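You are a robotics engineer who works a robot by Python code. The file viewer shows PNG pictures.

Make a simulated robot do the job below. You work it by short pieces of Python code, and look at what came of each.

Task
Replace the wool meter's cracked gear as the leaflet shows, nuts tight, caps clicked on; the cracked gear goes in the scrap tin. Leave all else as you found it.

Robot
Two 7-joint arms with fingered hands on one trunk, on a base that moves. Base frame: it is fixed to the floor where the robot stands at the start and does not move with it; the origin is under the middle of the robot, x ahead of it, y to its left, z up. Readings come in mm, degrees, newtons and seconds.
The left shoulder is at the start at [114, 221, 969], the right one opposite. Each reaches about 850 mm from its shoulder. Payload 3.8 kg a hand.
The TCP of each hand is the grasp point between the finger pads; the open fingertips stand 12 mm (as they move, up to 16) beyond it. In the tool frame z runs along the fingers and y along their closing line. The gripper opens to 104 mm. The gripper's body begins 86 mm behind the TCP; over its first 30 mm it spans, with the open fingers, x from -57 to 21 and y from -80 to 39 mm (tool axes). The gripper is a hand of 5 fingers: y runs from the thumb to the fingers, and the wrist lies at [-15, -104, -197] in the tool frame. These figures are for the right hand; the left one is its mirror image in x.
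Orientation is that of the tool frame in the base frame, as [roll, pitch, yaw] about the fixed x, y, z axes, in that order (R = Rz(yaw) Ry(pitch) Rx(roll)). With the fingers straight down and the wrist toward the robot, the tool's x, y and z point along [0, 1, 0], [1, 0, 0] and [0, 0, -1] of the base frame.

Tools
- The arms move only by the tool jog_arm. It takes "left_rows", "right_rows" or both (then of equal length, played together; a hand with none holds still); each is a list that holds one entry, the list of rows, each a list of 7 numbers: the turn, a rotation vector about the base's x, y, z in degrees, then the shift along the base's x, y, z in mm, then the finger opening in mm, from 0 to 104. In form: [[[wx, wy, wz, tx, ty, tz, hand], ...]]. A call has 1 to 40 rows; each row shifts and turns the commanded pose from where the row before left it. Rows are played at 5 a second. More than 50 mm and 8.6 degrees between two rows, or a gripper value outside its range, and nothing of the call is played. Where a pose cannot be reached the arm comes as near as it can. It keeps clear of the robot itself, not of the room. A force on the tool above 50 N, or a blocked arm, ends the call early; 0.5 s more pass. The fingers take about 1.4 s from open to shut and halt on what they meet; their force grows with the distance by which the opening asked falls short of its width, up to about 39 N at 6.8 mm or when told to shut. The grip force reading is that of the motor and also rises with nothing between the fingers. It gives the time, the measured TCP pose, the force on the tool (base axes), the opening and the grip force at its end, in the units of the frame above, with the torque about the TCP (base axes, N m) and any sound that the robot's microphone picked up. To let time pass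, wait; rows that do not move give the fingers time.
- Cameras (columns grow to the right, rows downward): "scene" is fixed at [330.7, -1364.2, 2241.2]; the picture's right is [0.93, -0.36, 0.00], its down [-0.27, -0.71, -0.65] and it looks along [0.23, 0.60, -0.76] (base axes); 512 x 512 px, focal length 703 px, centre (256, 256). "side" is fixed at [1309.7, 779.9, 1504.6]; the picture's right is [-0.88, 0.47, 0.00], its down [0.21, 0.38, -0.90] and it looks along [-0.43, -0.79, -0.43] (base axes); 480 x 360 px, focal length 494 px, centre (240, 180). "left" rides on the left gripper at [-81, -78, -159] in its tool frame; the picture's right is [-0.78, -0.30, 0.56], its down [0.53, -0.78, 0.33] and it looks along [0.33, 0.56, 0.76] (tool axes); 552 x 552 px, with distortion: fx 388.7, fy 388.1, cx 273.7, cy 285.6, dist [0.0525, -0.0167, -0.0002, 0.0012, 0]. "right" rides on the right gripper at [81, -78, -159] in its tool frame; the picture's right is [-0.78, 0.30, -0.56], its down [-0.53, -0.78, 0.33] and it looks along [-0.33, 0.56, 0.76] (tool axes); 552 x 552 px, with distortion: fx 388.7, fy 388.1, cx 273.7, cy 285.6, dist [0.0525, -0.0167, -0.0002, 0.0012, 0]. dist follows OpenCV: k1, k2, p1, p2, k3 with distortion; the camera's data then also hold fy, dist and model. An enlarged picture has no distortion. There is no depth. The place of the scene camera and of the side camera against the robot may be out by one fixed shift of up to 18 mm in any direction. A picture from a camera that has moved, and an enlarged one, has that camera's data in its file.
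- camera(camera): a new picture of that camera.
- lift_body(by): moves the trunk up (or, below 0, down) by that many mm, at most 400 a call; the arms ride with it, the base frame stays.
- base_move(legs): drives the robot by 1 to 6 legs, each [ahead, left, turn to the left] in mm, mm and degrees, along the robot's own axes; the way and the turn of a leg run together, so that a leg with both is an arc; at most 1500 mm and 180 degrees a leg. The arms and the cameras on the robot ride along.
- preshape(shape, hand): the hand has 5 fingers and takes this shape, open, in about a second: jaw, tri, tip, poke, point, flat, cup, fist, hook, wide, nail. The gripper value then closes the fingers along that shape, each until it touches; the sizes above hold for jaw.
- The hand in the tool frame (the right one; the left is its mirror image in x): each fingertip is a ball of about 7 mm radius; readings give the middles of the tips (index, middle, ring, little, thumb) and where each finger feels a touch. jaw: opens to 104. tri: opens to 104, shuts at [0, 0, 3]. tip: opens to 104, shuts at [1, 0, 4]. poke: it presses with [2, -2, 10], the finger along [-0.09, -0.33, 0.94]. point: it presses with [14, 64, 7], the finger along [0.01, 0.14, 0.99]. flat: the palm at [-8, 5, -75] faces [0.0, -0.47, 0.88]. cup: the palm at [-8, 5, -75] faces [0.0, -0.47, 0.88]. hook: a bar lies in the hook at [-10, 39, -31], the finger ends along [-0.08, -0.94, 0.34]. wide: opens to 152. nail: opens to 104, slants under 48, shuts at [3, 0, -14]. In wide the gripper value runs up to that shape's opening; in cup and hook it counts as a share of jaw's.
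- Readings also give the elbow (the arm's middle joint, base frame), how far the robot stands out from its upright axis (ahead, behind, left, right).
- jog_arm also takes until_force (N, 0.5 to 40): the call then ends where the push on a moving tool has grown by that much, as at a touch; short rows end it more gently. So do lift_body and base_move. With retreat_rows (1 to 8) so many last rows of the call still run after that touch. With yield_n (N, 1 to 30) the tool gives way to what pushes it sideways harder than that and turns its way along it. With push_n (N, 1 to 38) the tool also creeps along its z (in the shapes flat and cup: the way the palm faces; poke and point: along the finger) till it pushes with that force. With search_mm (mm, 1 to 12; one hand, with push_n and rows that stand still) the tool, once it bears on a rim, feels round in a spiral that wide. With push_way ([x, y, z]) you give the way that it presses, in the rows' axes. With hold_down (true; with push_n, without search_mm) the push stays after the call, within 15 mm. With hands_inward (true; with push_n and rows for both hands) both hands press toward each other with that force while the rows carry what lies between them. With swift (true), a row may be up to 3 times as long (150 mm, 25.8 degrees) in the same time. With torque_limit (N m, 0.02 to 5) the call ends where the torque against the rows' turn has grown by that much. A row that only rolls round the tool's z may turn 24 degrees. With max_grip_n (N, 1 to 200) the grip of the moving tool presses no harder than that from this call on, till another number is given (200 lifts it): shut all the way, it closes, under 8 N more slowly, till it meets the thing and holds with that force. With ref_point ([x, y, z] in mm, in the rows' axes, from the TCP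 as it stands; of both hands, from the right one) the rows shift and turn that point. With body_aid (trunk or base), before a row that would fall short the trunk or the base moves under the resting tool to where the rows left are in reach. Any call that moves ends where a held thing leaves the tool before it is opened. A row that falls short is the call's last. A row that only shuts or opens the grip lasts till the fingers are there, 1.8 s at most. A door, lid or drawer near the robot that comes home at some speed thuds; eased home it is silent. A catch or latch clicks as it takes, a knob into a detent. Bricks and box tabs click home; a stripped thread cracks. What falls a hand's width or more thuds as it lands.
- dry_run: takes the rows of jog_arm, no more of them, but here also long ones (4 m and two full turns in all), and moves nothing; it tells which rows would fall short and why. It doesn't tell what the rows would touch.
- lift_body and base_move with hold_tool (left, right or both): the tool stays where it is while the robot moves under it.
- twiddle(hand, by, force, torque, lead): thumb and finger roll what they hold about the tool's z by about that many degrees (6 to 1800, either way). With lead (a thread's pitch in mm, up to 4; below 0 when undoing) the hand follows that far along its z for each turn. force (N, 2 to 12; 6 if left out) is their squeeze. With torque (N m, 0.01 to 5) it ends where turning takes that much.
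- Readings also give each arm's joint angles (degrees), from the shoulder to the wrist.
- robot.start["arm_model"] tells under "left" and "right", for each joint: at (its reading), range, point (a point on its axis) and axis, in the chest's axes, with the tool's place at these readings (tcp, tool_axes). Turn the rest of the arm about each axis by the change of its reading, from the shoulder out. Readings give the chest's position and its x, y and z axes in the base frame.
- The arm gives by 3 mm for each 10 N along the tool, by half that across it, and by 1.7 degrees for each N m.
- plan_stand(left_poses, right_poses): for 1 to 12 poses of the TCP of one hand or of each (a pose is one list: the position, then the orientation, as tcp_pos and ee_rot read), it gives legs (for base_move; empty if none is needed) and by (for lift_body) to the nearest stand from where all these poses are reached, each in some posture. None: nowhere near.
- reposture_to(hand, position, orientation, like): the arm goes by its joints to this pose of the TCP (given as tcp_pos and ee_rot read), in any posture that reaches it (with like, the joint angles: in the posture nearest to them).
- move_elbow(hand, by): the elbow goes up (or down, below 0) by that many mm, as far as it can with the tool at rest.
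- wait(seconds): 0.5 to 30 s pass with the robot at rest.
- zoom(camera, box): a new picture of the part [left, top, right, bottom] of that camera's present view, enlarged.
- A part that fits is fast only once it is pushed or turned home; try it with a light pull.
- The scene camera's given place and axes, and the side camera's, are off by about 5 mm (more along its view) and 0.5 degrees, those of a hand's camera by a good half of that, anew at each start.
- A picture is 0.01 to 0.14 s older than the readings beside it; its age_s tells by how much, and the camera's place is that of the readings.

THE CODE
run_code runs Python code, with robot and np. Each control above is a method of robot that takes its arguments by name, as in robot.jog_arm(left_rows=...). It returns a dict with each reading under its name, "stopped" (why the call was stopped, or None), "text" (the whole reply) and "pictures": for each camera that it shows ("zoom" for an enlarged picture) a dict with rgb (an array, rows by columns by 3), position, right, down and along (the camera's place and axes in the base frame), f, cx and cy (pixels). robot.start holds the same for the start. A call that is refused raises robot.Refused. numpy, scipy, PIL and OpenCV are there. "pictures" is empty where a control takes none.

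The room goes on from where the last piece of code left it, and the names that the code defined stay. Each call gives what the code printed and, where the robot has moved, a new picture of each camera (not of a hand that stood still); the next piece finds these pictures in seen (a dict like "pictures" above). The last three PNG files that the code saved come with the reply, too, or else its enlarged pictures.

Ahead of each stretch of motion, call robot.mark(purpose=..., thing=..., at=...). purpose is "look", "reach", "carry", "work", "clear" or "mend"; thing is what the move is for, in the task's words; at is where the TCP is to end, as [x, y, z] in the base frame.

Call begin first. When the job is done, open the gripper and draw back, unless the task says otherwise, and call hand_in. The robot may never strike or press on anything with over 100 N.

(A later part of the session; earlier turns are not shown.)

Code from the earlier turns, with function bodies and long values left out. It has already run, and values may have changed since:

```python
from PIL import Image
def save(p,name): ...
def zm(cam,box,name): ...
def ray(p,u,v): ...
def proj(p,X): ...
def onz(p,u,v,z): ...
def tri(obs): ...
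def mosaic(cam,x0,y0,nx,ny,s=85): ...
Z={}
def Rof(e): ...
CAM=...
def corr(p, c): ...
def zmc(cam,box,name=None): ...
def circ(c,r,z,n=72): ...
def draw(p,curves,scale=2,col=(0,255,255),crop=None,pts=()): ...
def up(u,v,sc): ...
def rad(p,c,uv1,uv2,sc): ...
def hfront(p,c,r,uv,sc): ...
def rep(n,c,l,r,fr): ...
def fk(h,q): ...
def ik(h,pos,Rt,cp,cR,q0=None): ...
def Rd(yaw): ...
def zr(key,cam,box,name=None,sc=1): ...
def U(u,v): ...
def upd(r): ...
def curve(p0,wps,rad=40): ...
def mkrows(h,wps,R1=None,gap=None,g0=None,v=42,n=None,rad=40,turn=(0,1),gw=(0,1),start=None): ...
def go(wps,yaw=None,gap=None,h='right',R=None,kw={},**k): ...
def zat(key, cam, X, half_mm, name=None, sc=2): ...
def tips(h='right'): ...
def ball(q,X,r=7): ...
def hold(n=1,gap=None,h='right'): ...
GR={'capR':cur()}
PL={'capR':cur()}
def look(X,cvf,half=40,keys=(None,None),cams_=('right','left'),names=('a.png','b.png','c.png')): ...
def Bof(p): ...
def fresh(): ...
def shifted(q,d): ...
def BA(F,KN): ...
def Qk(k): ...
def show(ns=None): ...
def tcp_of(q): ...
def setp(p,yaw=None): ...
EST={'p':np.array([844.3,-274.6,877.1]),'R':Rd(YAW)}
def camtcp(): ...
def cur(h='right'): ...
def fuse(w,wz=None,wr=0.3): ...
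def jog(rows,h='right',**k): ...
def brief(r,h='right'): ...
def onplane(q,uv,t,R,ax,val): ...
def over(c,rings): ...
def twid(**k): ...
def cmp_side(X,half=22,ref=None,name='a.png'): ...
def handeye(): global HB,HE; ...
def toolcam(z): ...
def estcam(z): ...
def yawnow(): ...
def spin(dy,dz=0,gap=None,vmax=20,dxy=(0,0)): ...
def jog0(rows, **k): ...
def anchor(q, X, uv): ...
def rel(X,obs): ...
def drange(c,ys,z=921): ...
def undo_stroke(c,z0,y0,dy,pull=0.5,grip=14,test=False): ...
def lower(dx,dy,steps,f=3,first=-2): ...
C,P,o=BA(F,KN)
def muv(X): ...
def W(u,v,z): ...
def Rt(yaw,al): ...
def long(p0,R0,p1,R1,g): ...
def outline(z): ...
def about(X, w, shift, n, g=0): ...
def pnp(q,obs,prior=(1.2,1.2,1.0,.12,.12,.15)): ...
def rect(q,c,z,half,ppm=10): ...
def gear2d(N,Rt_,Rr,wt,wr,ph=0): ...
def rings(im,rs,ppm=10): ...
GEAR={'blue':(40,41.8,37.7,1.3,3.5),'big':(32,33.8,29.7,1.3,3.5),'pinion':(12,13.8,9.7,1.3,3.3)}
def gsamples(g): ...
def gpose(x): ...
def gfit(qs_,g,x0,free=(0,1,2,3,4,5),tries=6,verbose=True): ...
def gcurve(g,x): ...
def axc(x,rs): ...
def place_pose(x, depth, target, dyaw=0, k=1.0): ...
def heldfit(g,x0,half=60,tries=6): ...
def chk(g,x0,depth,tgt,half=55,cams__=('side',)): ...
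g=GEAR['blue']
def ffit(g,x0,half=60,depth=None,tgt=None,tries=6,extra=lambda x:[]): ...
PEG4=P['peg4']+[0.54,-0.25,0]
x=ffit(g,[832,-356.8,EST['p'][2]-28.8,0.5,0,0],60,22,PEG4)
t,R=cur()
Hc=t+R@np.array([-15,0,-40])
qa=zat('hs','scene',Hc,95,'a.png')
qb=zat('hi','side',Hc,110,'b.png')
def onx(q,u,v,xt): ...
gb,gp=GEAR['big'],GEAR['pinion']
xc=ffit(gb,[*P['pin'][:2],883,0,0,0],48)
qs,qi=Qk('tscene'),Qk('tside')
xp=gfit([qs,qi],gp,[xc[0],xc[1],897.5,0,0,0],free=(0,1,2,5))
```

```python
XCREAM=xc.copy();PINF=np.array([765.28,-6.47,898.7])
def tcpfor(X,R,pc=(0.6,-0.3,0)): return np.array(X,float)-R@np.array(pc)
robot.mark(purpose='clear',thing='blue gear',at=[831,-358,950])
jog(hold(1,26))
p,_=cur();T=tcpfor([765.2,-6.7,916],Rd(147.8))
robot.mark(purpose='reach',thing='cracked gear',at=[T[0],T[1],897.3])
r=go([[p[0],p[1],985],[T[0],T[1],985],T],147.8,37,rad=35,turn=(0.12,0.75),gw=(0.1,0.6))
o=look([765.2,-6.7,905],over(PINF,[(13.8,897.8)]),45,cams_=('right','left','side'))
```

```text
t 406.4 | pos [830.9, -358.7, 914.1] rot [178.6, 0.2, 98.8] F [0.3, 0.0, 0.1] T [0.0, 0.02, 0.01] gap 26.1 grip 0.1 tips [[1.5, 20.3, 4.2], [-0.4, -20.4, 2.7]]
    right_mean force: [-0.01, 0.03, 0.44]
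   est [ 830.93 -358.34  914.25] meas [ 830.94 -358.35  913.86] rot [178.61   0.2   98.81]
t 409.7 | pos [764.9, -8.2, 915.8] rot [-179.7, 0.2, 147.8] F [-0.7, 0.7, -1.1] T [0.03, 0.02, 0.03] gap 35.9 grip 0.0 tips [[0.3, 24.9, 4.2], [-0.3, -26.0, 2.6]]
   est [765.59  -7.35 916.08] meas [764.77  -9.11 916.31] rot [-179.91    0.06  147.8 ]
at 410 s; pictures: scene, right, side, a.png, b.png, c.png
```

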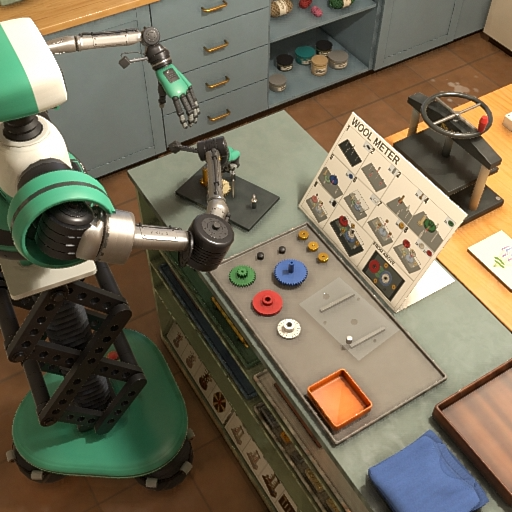

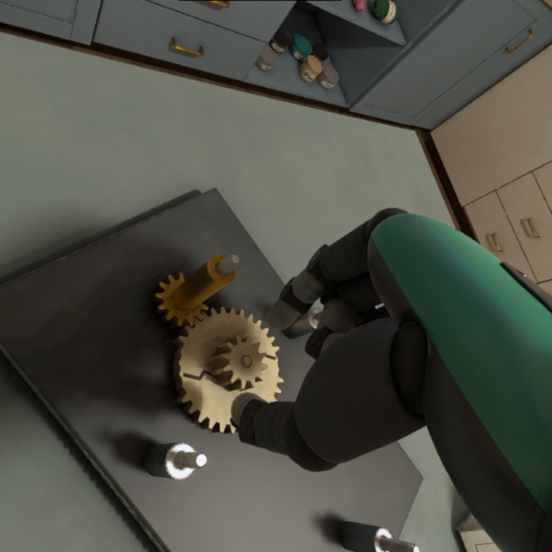

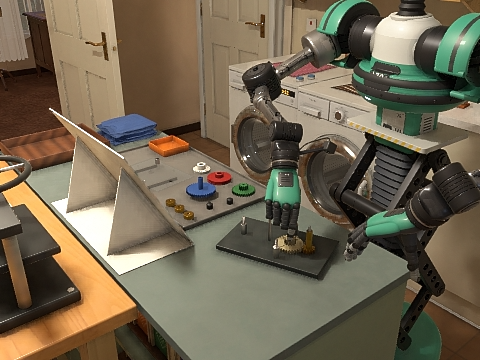

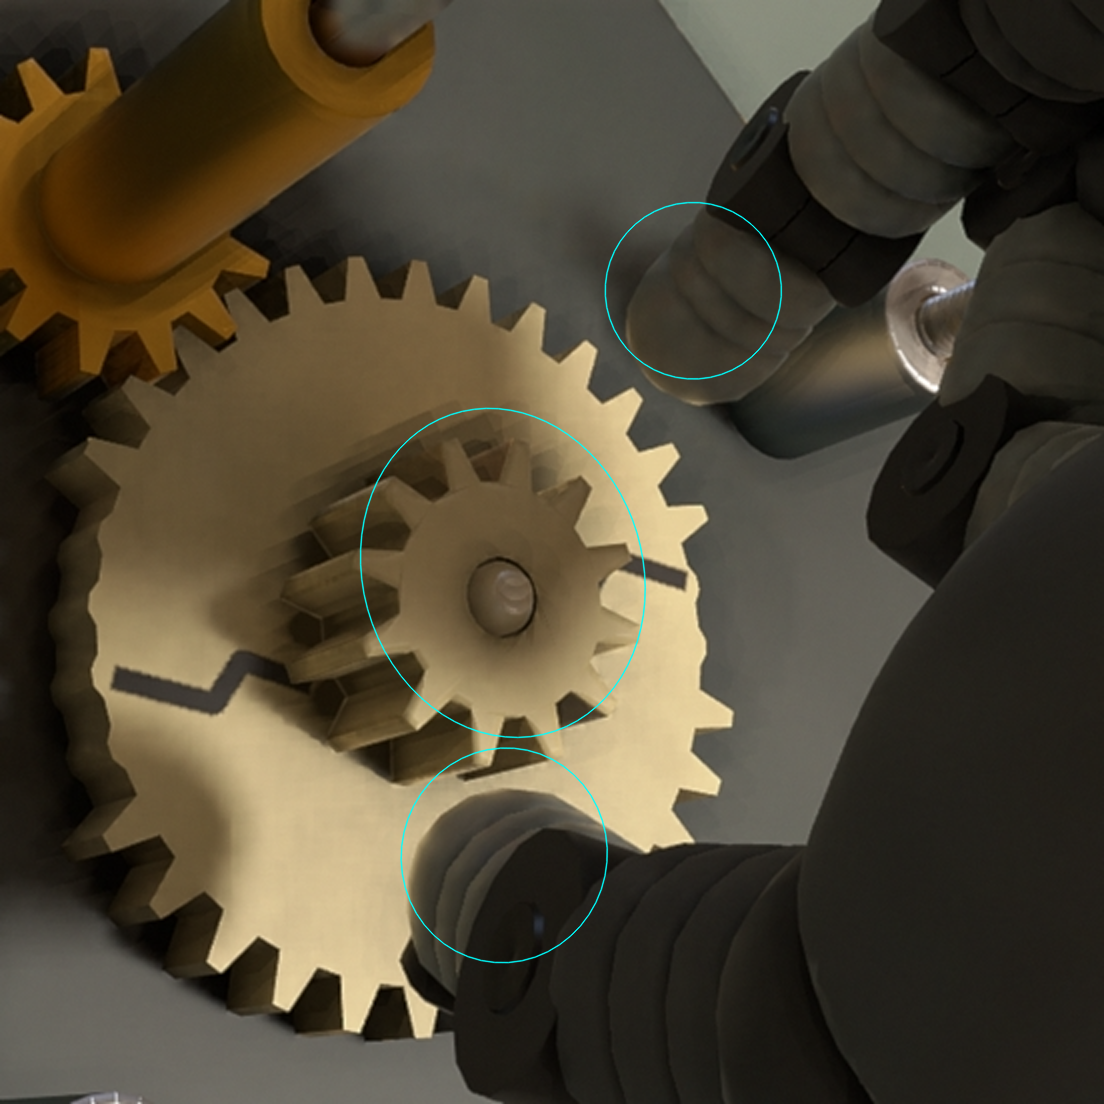

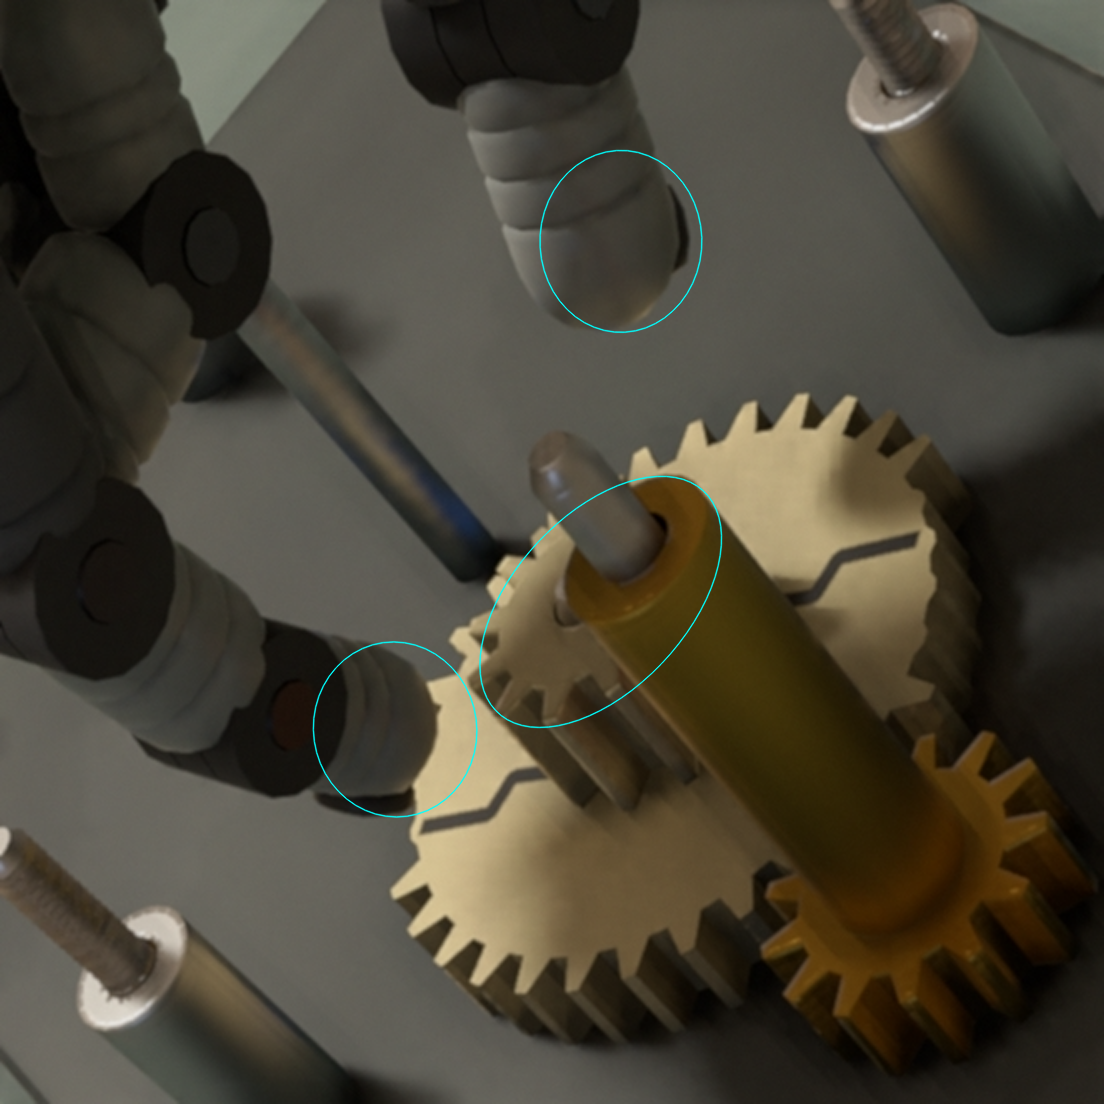

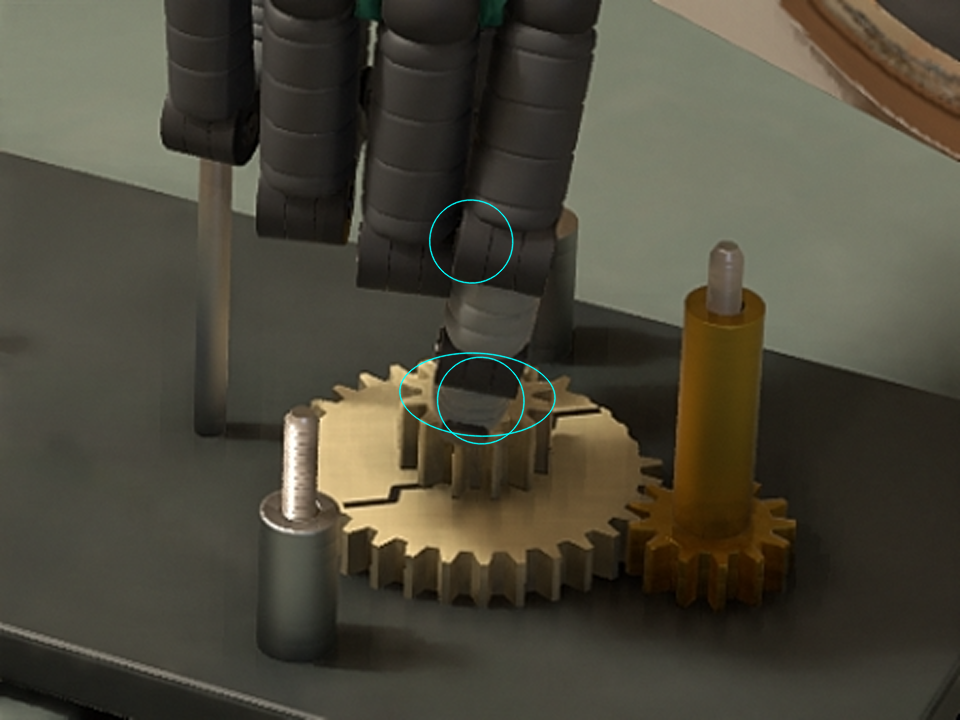

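```python
Z['r17']=Z['tright'];CAM['r17']='right'
qr=estcam(Z['tright']);x=gfit([qr],gb,[765.2,-6.5,883.8,0,0,0],free=(0,1,2,5));x2=gfit([qr],gp,[x[0],x[1],x[2]+14,0,0,0],free=(0,1,5))
t,R=cur();print(R.T@(x[:3]-t))
x3=gfit([qr],gb,[765.2,-6.5,883.3,0,0,0],free=(0,1,5));print(R.T@(x3[:3]-t))
Image.fromarray(draw(qr,[gcurve(gb,x),gcurve(gp,x2),ball(qr,tips()[0],7.5),ball(qr,tips()[4],7.5)],2)).save('a.png')
```

```text
fit [764.37  -5.6  882.92   0.     0.     3.22] score 0.621
fit [764.33  -5.7  896.92   0.     0.    12.97] score 0.540
[ 2.    0.88 33.15]
fit [764.16  -5.67 883.3    0.     0.     3.23] score 0.620
[ 2.14  0.71 32.78]
at 410 s; pictures: a.png
```

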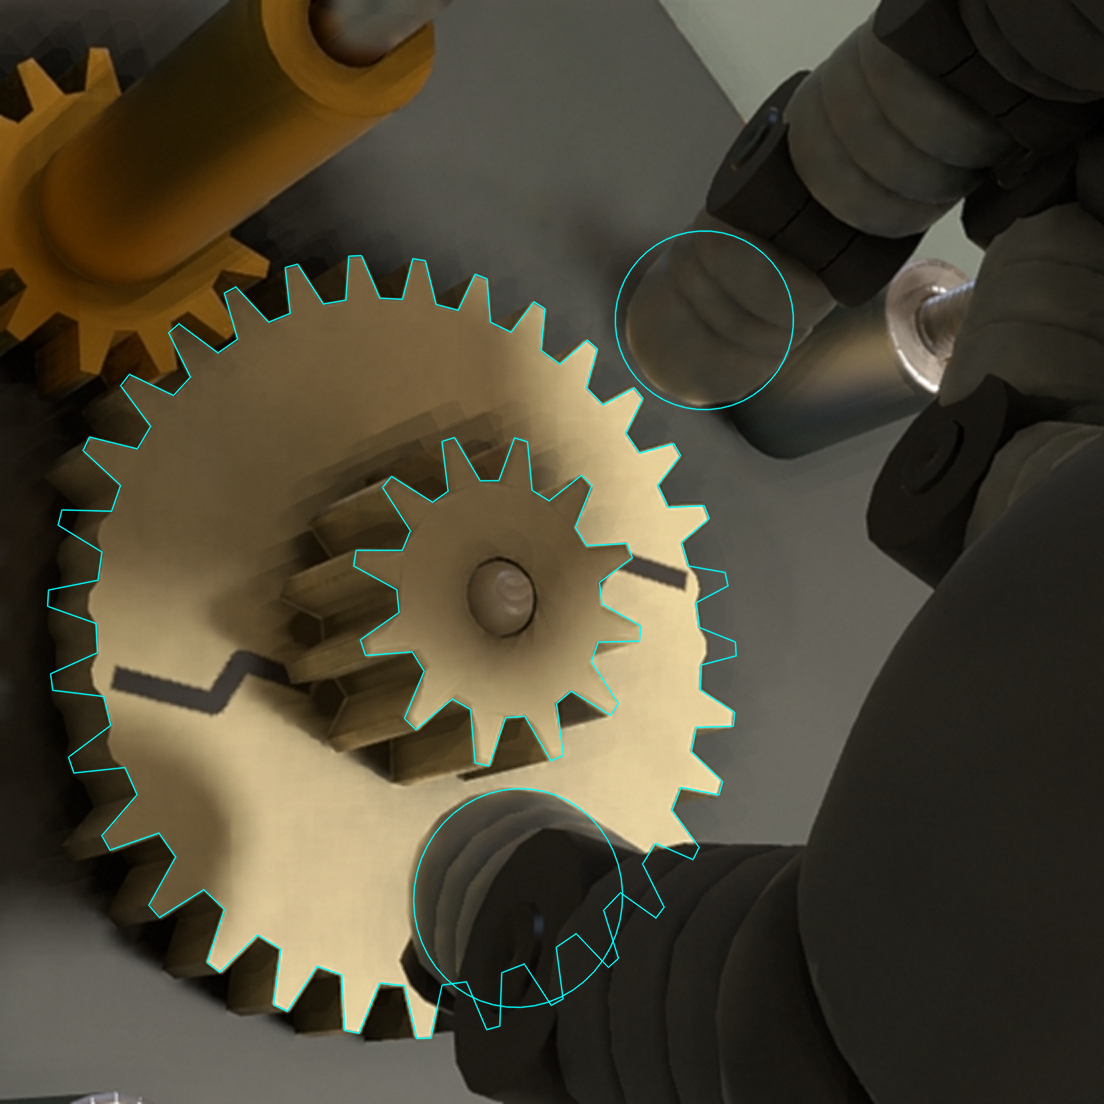

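```python
t,R=cur();d=R@np.array([1.0,1.0,0]);T=np.array([t[0]+d[0],t[1]+d[1],896.7])
r=go([T],gap=37,v=8,kw=dict(until_force=4))
if not r['stopped']:
    r=jog(hold(1,0)+hold(1,0),max_grip_n=14)
qr,x=heldfit(gb,[765,-6.5,883.3,0,0,0],48)
t,R=cur();print(R.T@(x[:3]-t))
Image.fromarray(draw(qr,[gcurve(gb,x)],2)).save('a.png');q=zat('tleft','left',[765,-6,900],55,'b.png')
```

```text
t 411.0 | pos [766.6, -5.4, 895.3] rot [-179.8, 0.2, 147.8] F [-0.3, -0.1, 0.2] T [-0.01, -0.03, 0.0] gap 35.9 grip 0.1 tips [[0.3, 24.9, 4.2], [-0.3, -26.0, 2.6]]
   est [765.37  -5.9  896.46] meas [765.66  -5.67 895.74] rot [-179.88    0.1   147.8 ]
t 412.5 | pos [766.8, -5.8, 895.3] rot [-179.8, 0.2, 147.8] F [0.5, -0.7, 0.3] T [0.02, -0.03, -0.03] gap 16.3 grip 14.4 tips [[3.0, 14.3, 3.8], [-0.3, -15.9, 3.1]]
    right_mean force: [0.06, 0.0, 0.19]
    right_touch: [[1.9, 9.7, 3.6], -, -, -, [0.5, -11.1, 3.2]]
   est [765.49  -5.93 896.28] meas [765.85  -6.02 895.76] rot [-179.85    0.13  147.8 ]
fit [764.01  -6.06 883.39   0.03   0.26   9.89] score 0.498
[ 1.21 -0.87 12.89]
at 413 s; pictures: scene, right, side, a.png, b.png
```

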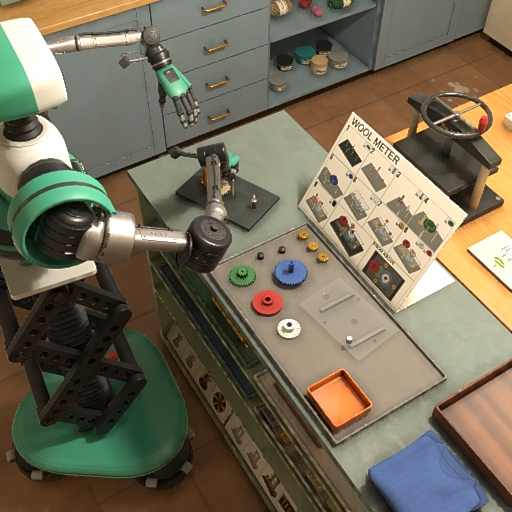

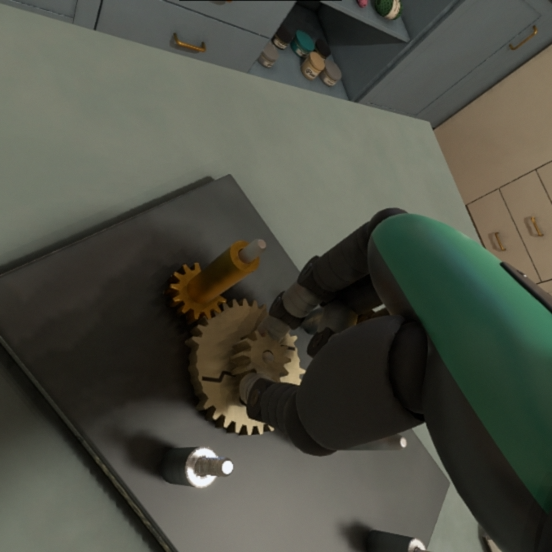

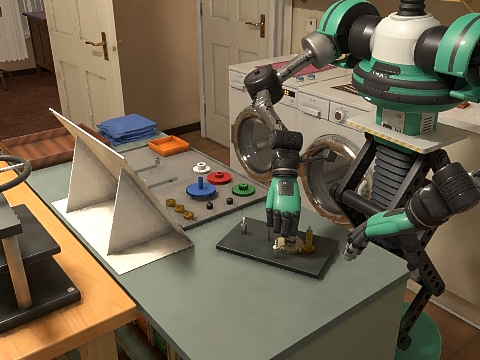

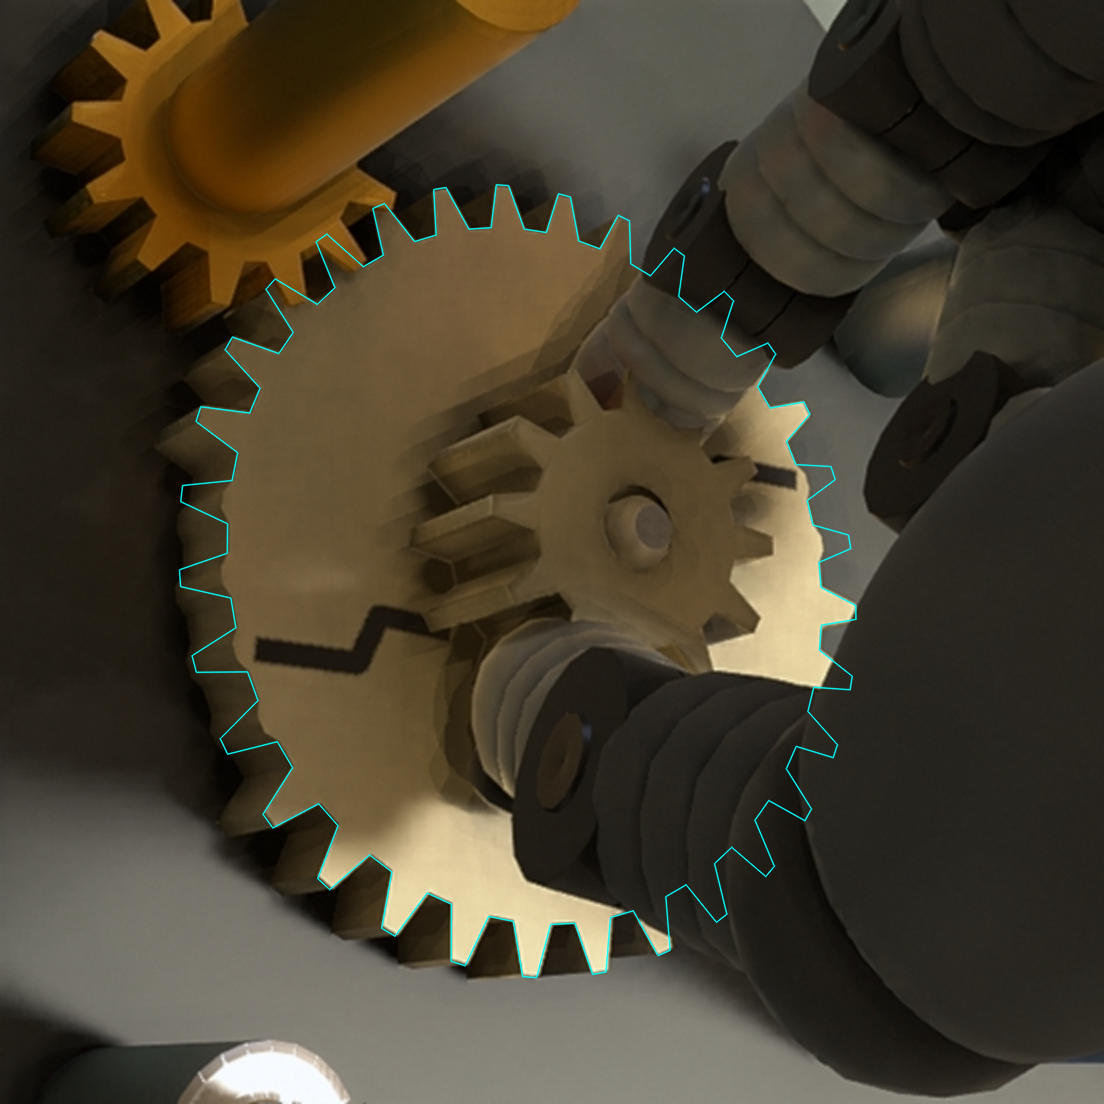

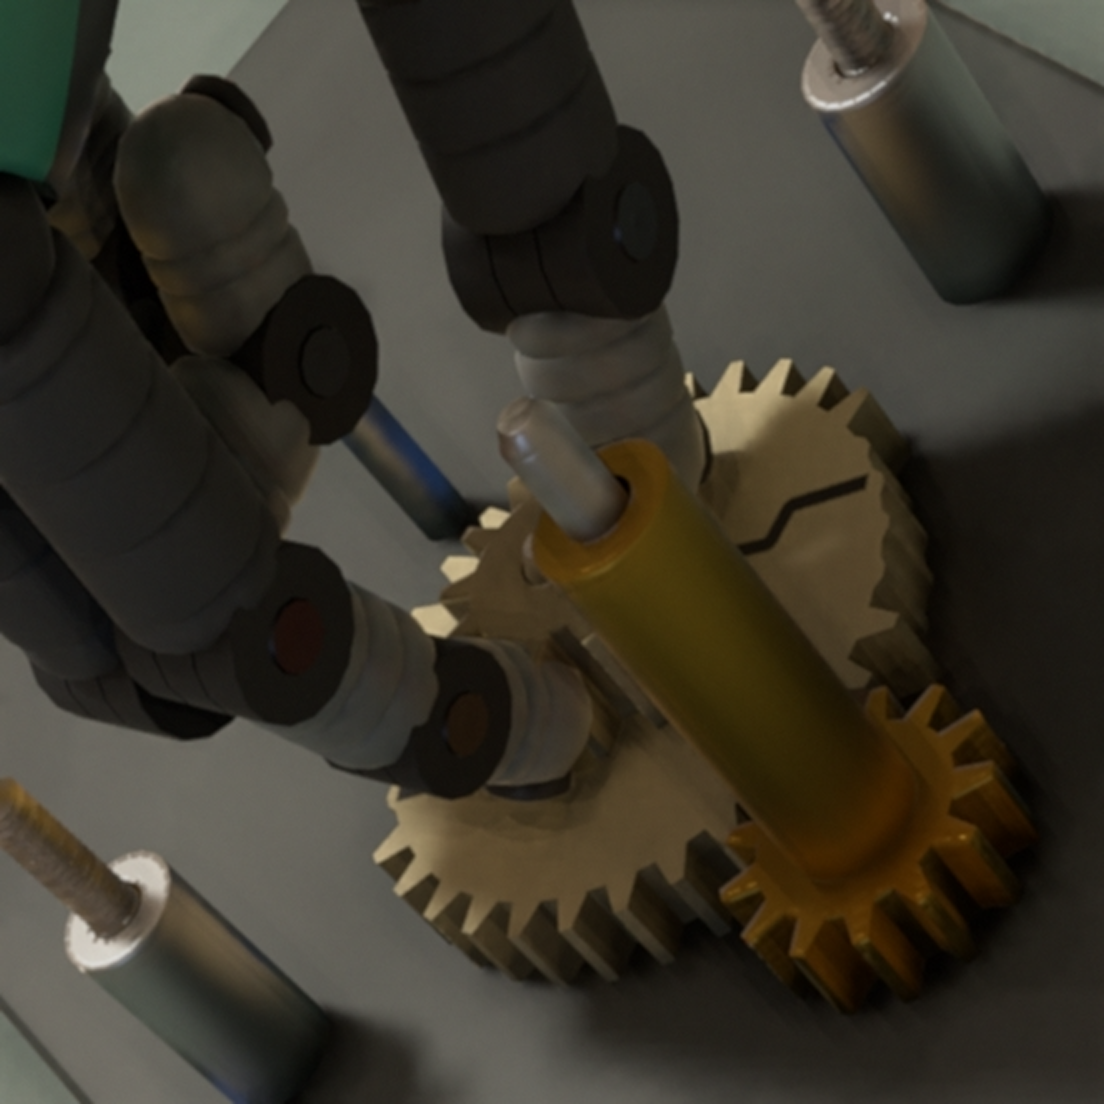

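```python
GR['cream']=cur();TOOLG=R.T@(x[:3]-t)
robot.mark(purpose='carry',thing='cracked gear',at=[790,-723,890])
r=jog([[0,0,0,0,0,dz,0] for dz in (2,4,5,5,5,5,5)],until_force=8)
qr,x=heldfit(gb,[764,-6,914,0,0,0],48)
t,R=cur();print(R.T@(x[:3]-t))
Image.fromarray(draw(qr,[gcurve(gb,x)],2)).save('a.png');q=zat('tside','side',[765,-6,905],70,'b.png')
q=zat('tin','scene',[790,-723,880],90,'c.png')
```

```text
t 414.3 | pos [764.7, -6.7, 929.2] rot [-179.8, 0.2, 147.8] F [1.2, -0.4, -0.5] T [-0.01, -0.01, 0.0] gap 15.4 grip 14.5 tips [[0.2, 13.4, 3.4], [-0.3, -15.9, 3.1]]
    right_touch: [[-0.1, 8.6, 4.0], -, -, -, [0.1, -11.4, 3.3]]
   est [765.25  -6.25 927.58] meas [764.52  -7.23 928.46] rot [-179.84    0.15  147.8 ]
fit [764.41  -6.82 914.66  -0.21  -0.4    6.18] score 0.443
[ 0.44 -0.89 12.92]
at 414 s; pictures: scene, right, side, a.png, b.png, c.png
```

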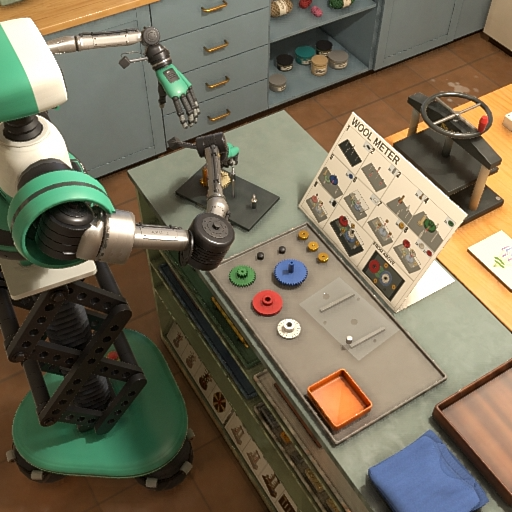

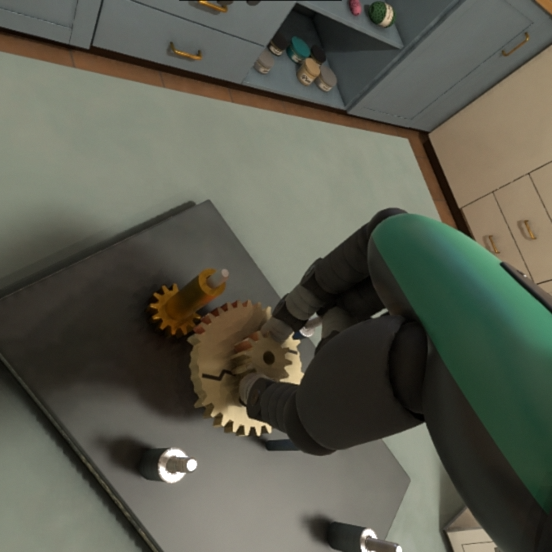

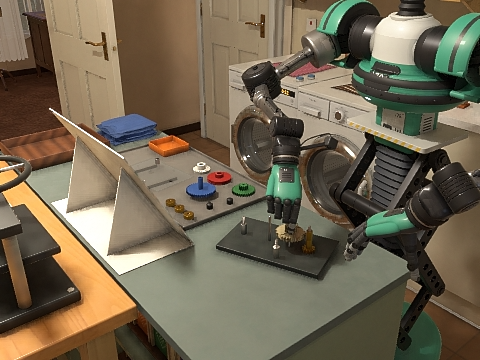

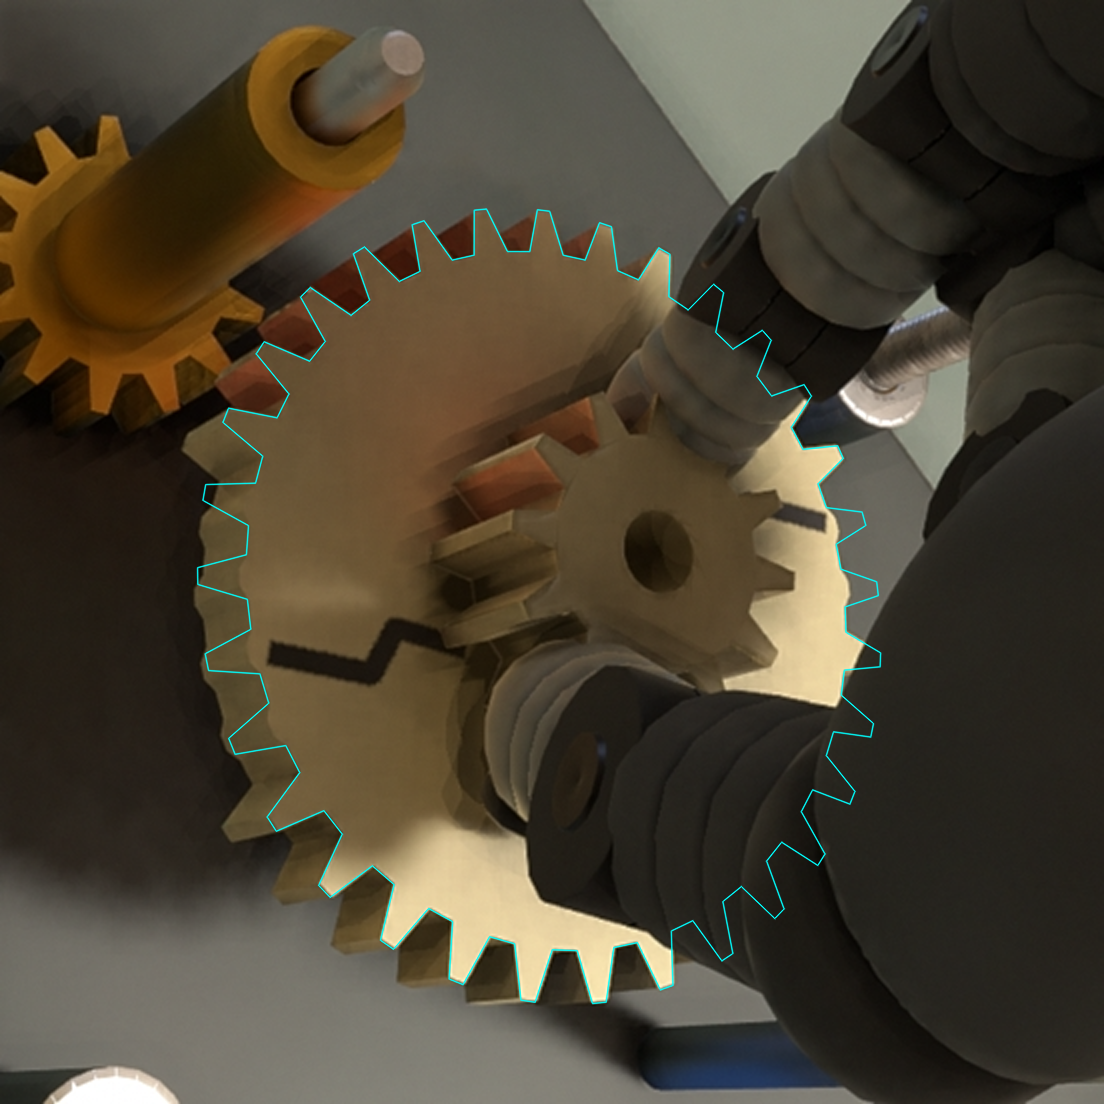

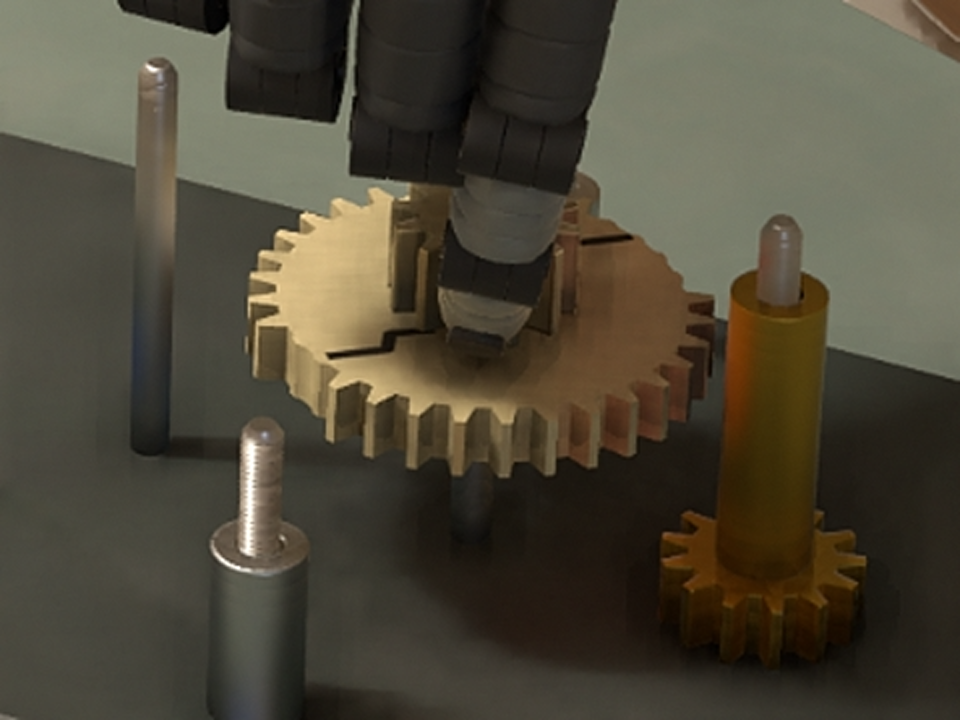

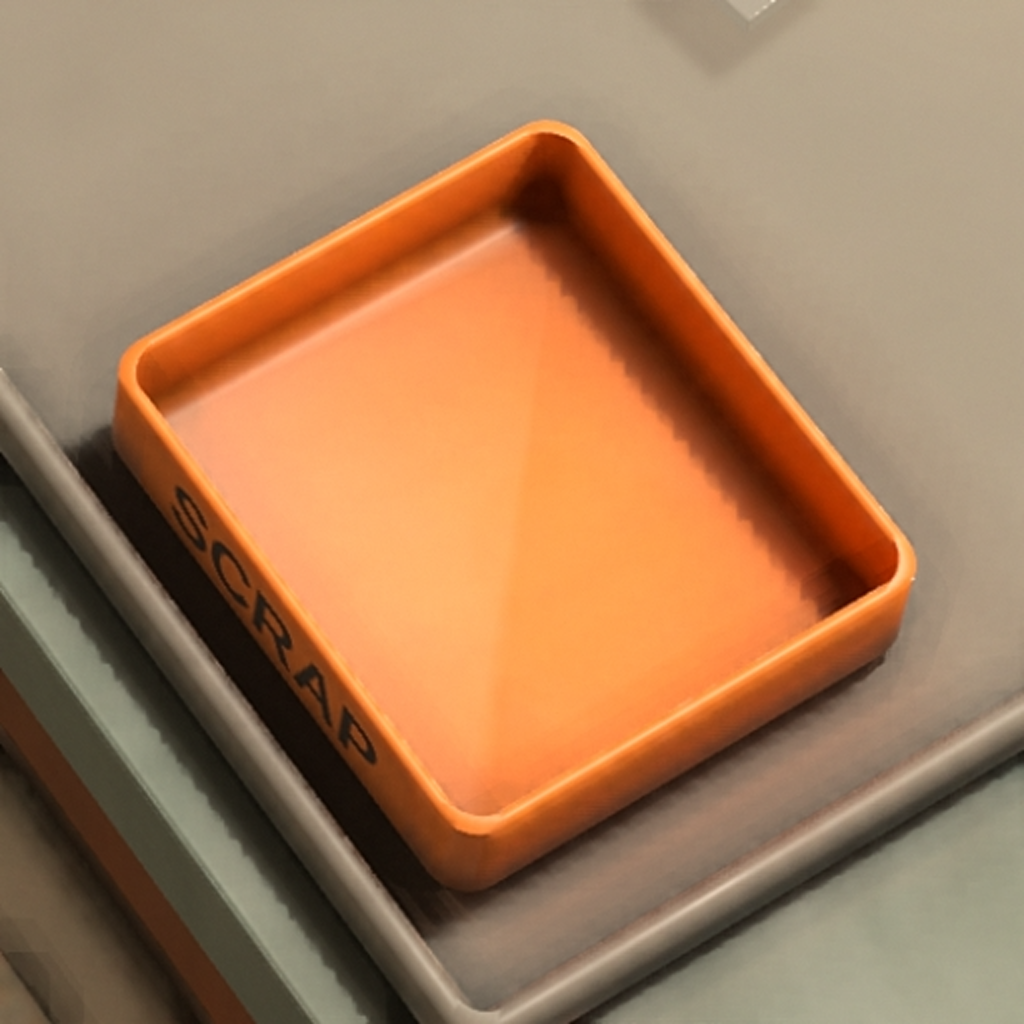

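```python
cs=np.array([onz(q,*U(*c),890) for c in[(545,125),(910,565),(478,828),(124,372)]]);print(cs,cs.mean(0));TIN=cs.mean(0)
p,_=cur()
rows=mkrows('right',[[p[0]+1.5,p[1]-2,1000],[TIN[0],TIN[1],975],[TIN[0],TIN[1],899]],Rd(99),0,rad=28,turn=(0.12,0.85))
d=robot.dry_run(right_rows=[rows]);print(d['text'][:400],len(rows))
```

```text
[[ 825.99 -659.32  890.  ]
 [ 846.27 -762.16  890.  ]
 [ 754.49 -779.73  890.  ]
 [ 734.41 -677.64  890.  ]] [ 790.29 -719.71  890.  ]
every row is in reach
right fingertips at the last pose, as now bent (base frame): [[804.0, -717.0, 895.0], [791.0, -728.0, 957.0], [790.0, -745.0, 964.0], [792.0, -757.0, 969.0], [775.0, -722.0, 896.0]] 23
at 414 s; pictures: scene, side
```

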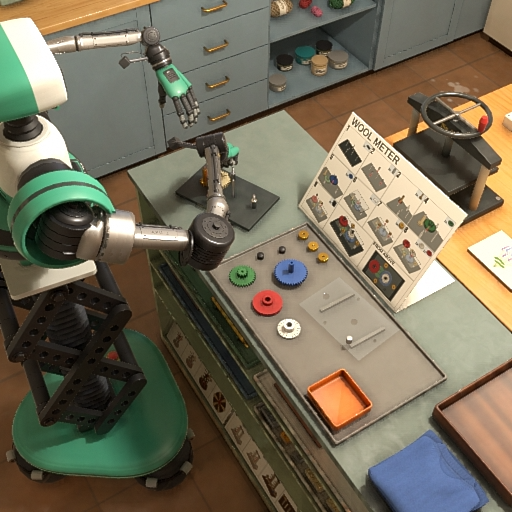

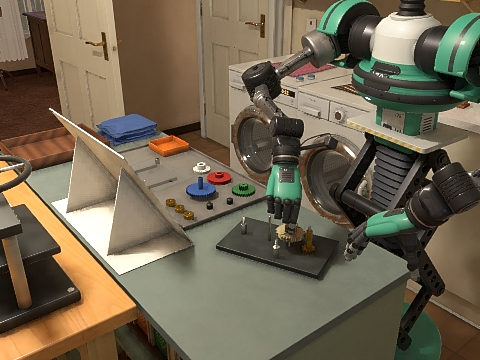

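```python
r=jog(rows)
if not r['stopped']:
    r=jog([[0,0,0,0,0,-dz,0] for dz in (3,3,2,2,2)],until_force=3)
q=zat('tin','scene',[790,-720,885],90,'a.png')
xg=ffit(gb,[717.5,-316,876.3,0,0,0],48)
xgp=gfit([Qk('tscene'),Qk('tside')],gp,[xg[0],xg[1],xg[2]+14,0,0,0],free=(0,1,2,5))
Image.fromarray(draw(q,[],2)).save('c.png')
```

```text
t 419.4 | pos [790.4, -719.4, 900.6] rot [-180.0, 0.0, 99.1] F [0.8, 0.4, -0.2] T [-0.02, 0.0, -0.03] gap 16.4 grip 13.7 tips [[-1.0, 13.9, 4.4], [0.4, -16.2, 1.9]]
    right_touch: [[0.8, 9.7, 3.9], -, -, -, [0.4, -10.8, 3.3]]
   est [ 790.38 -719.36  899.19] meas [ 790.66 -718.29  899.75] rot [180.     0.    99.03]
t 421.0 | pos [790.0, -719.1, 891.4] rot [179.9, 0.0, 99.1] F [0.0, -0.3, 0.0] T [-0.01, 0.0, -0.01] gap 16.4 grip 14.2 tips [[-1.0, 13.9, 4.4], [0.4, -16.2, 1.9]]
    right_touch: [[0.5, 9.9, 3.9], -, -, -, [1.0, -11.1, 2.0]]
    stopped in row 5 (right hand): the force on the tool changed by as much as was asked; the commanded pose now lies on the row's line, as far along as the tool got
   est [ 790.26 -719.11  891.25] meas [ 789.89 -718.36  891.25] rot [179.97  -0.    99.05]
fit [ 718.21 -315.92  874.76   -0.05   -0.19    2.21] score 1.126
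fit [ 718.29 -315.86  888.81    0.      0.     19.35] score 1.012
at 421 s; pictures: scene, right, side, a.png, b.png, c.png
```

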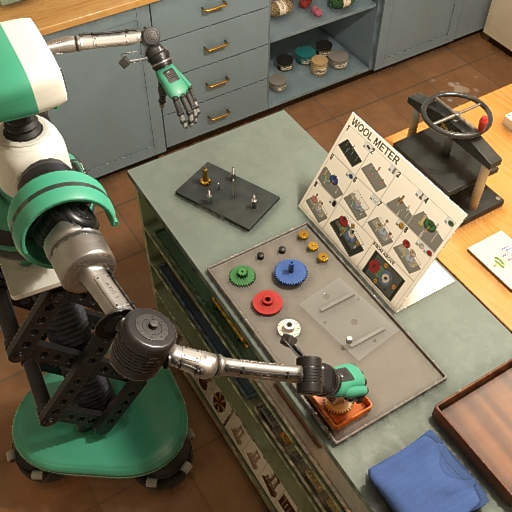

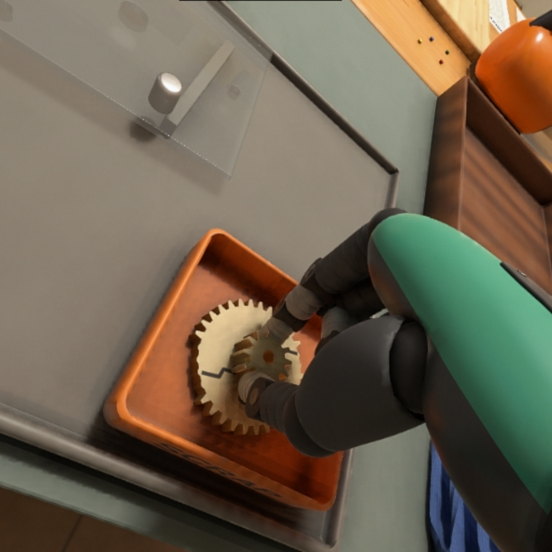

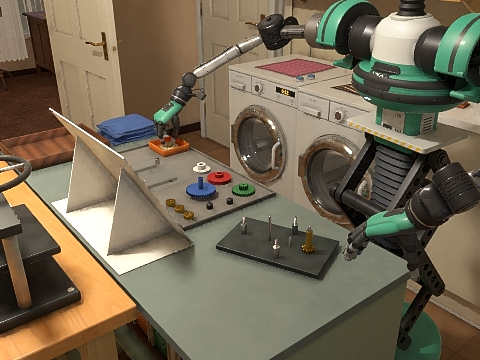

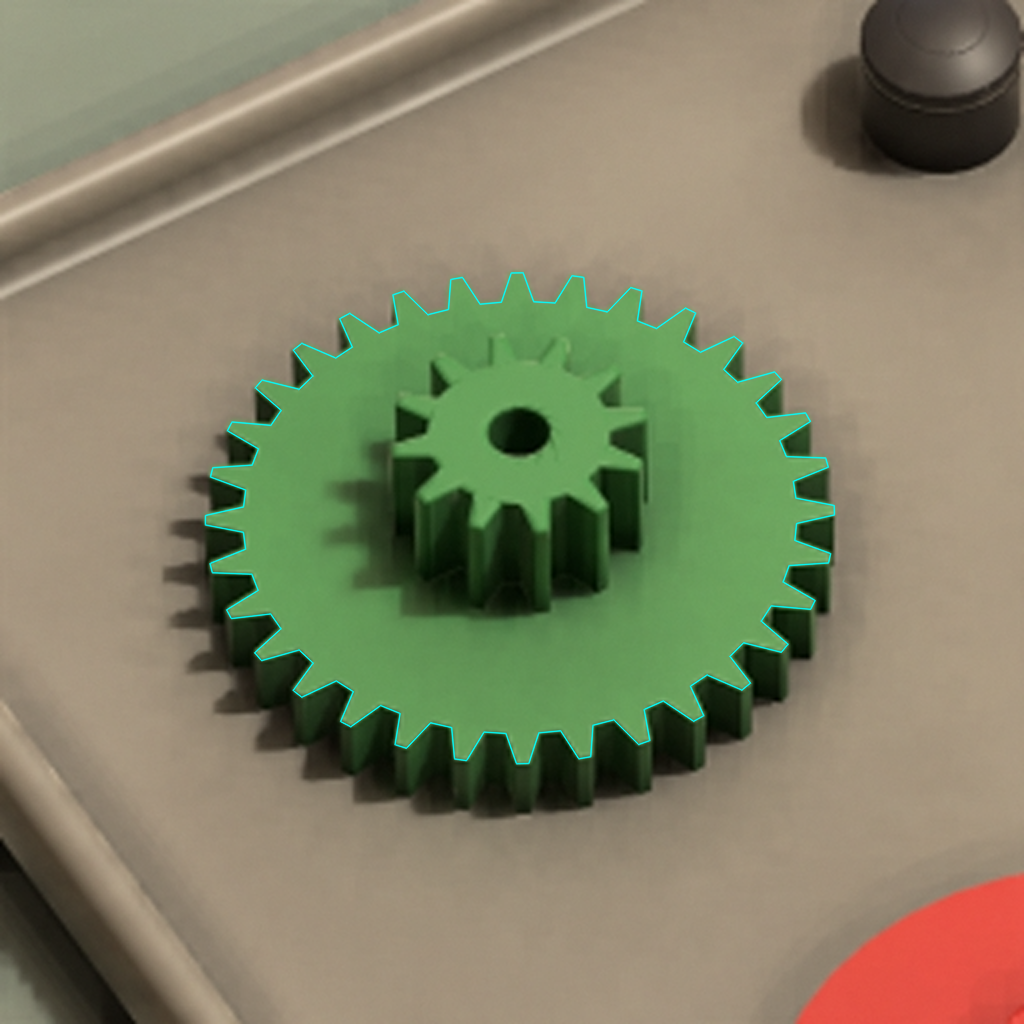

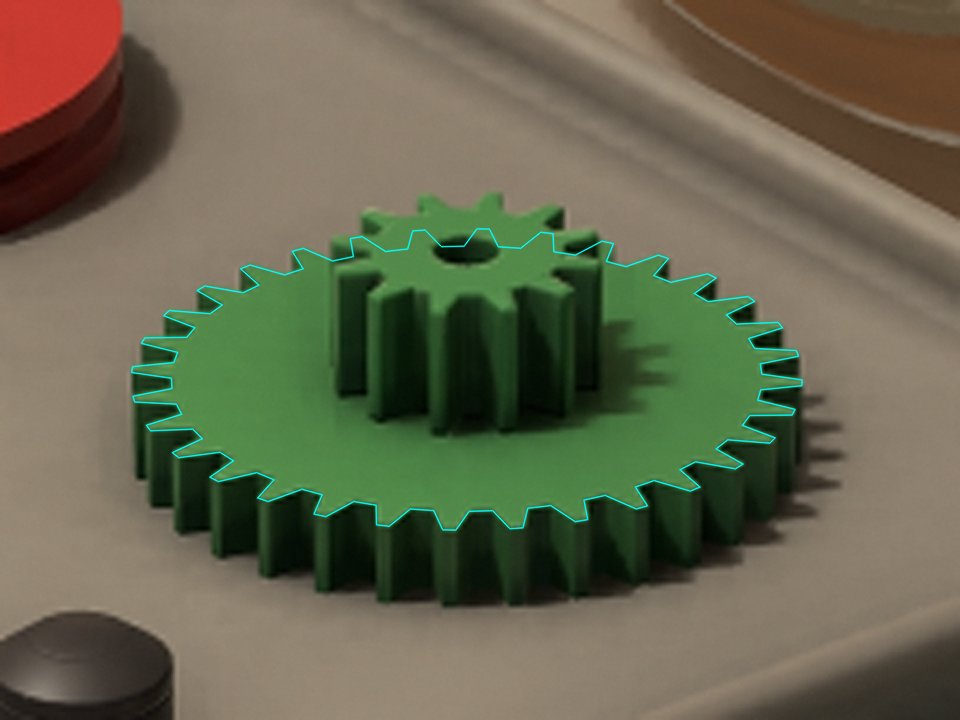

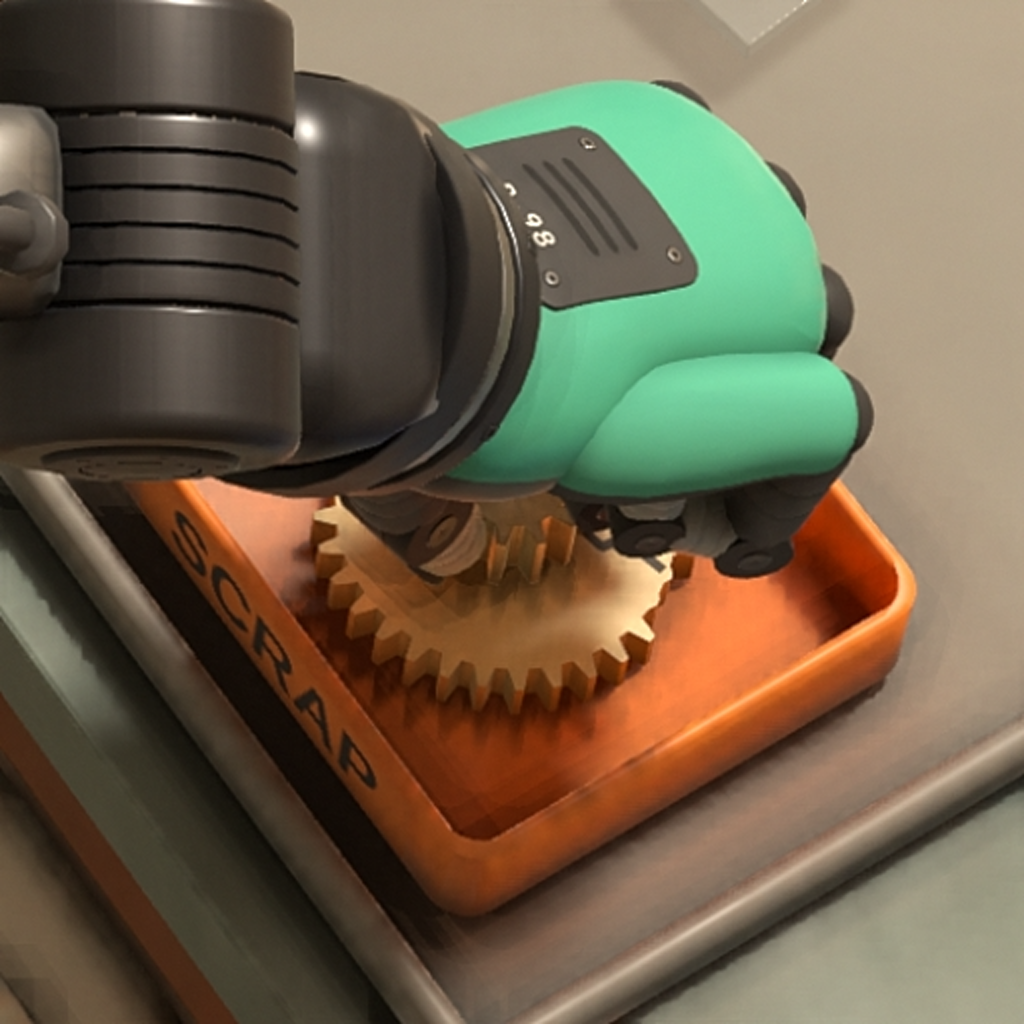

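```python
XGREEN=xg.copy()
for N in(13,14):
    gbr=(N,N+1.8,N-2.3,1.3,3.3);xb=ffit(gbr,[740.1,30.6,882,0,0,0],30)
qs=zat('ms','scene',[765,-7,890],62);qi=zat('mi','side',[765,-7,890],62)
for N in (13,14):
    gbr=(N,N+1.8,N-2.3,1.3,3.3);xb=gfit([qs,qi],gbr,[740.1,30.6,882,0,0,0],free=(0,1,2,5))
    if N==13: c13=gcurve(gbr,xb)
for q,n in((qs,'a.png'),(qi,'b.png')): Image.fromarray(draw(q,[c13,circ(PINF,2,898.7),circ(PINF,3,873.5)],2)).save(n)
ql=zat('ml','left',[760,0,890],60,'c.png')
```

```text
fit [739.97  30.95 884.59  -0.25   0.46   6.87] score 1.031
fit [739.2   31.94 885.36   3.     3.72   3.58] score 0.816
fit [740.    30.96 884.61   0.     0.     6.65] score 0.944
fit [740.35  34.83 882.12   0.     0.     0.74] score 0.545
at 421 s; pictures: a.png, b.png, c.png
```

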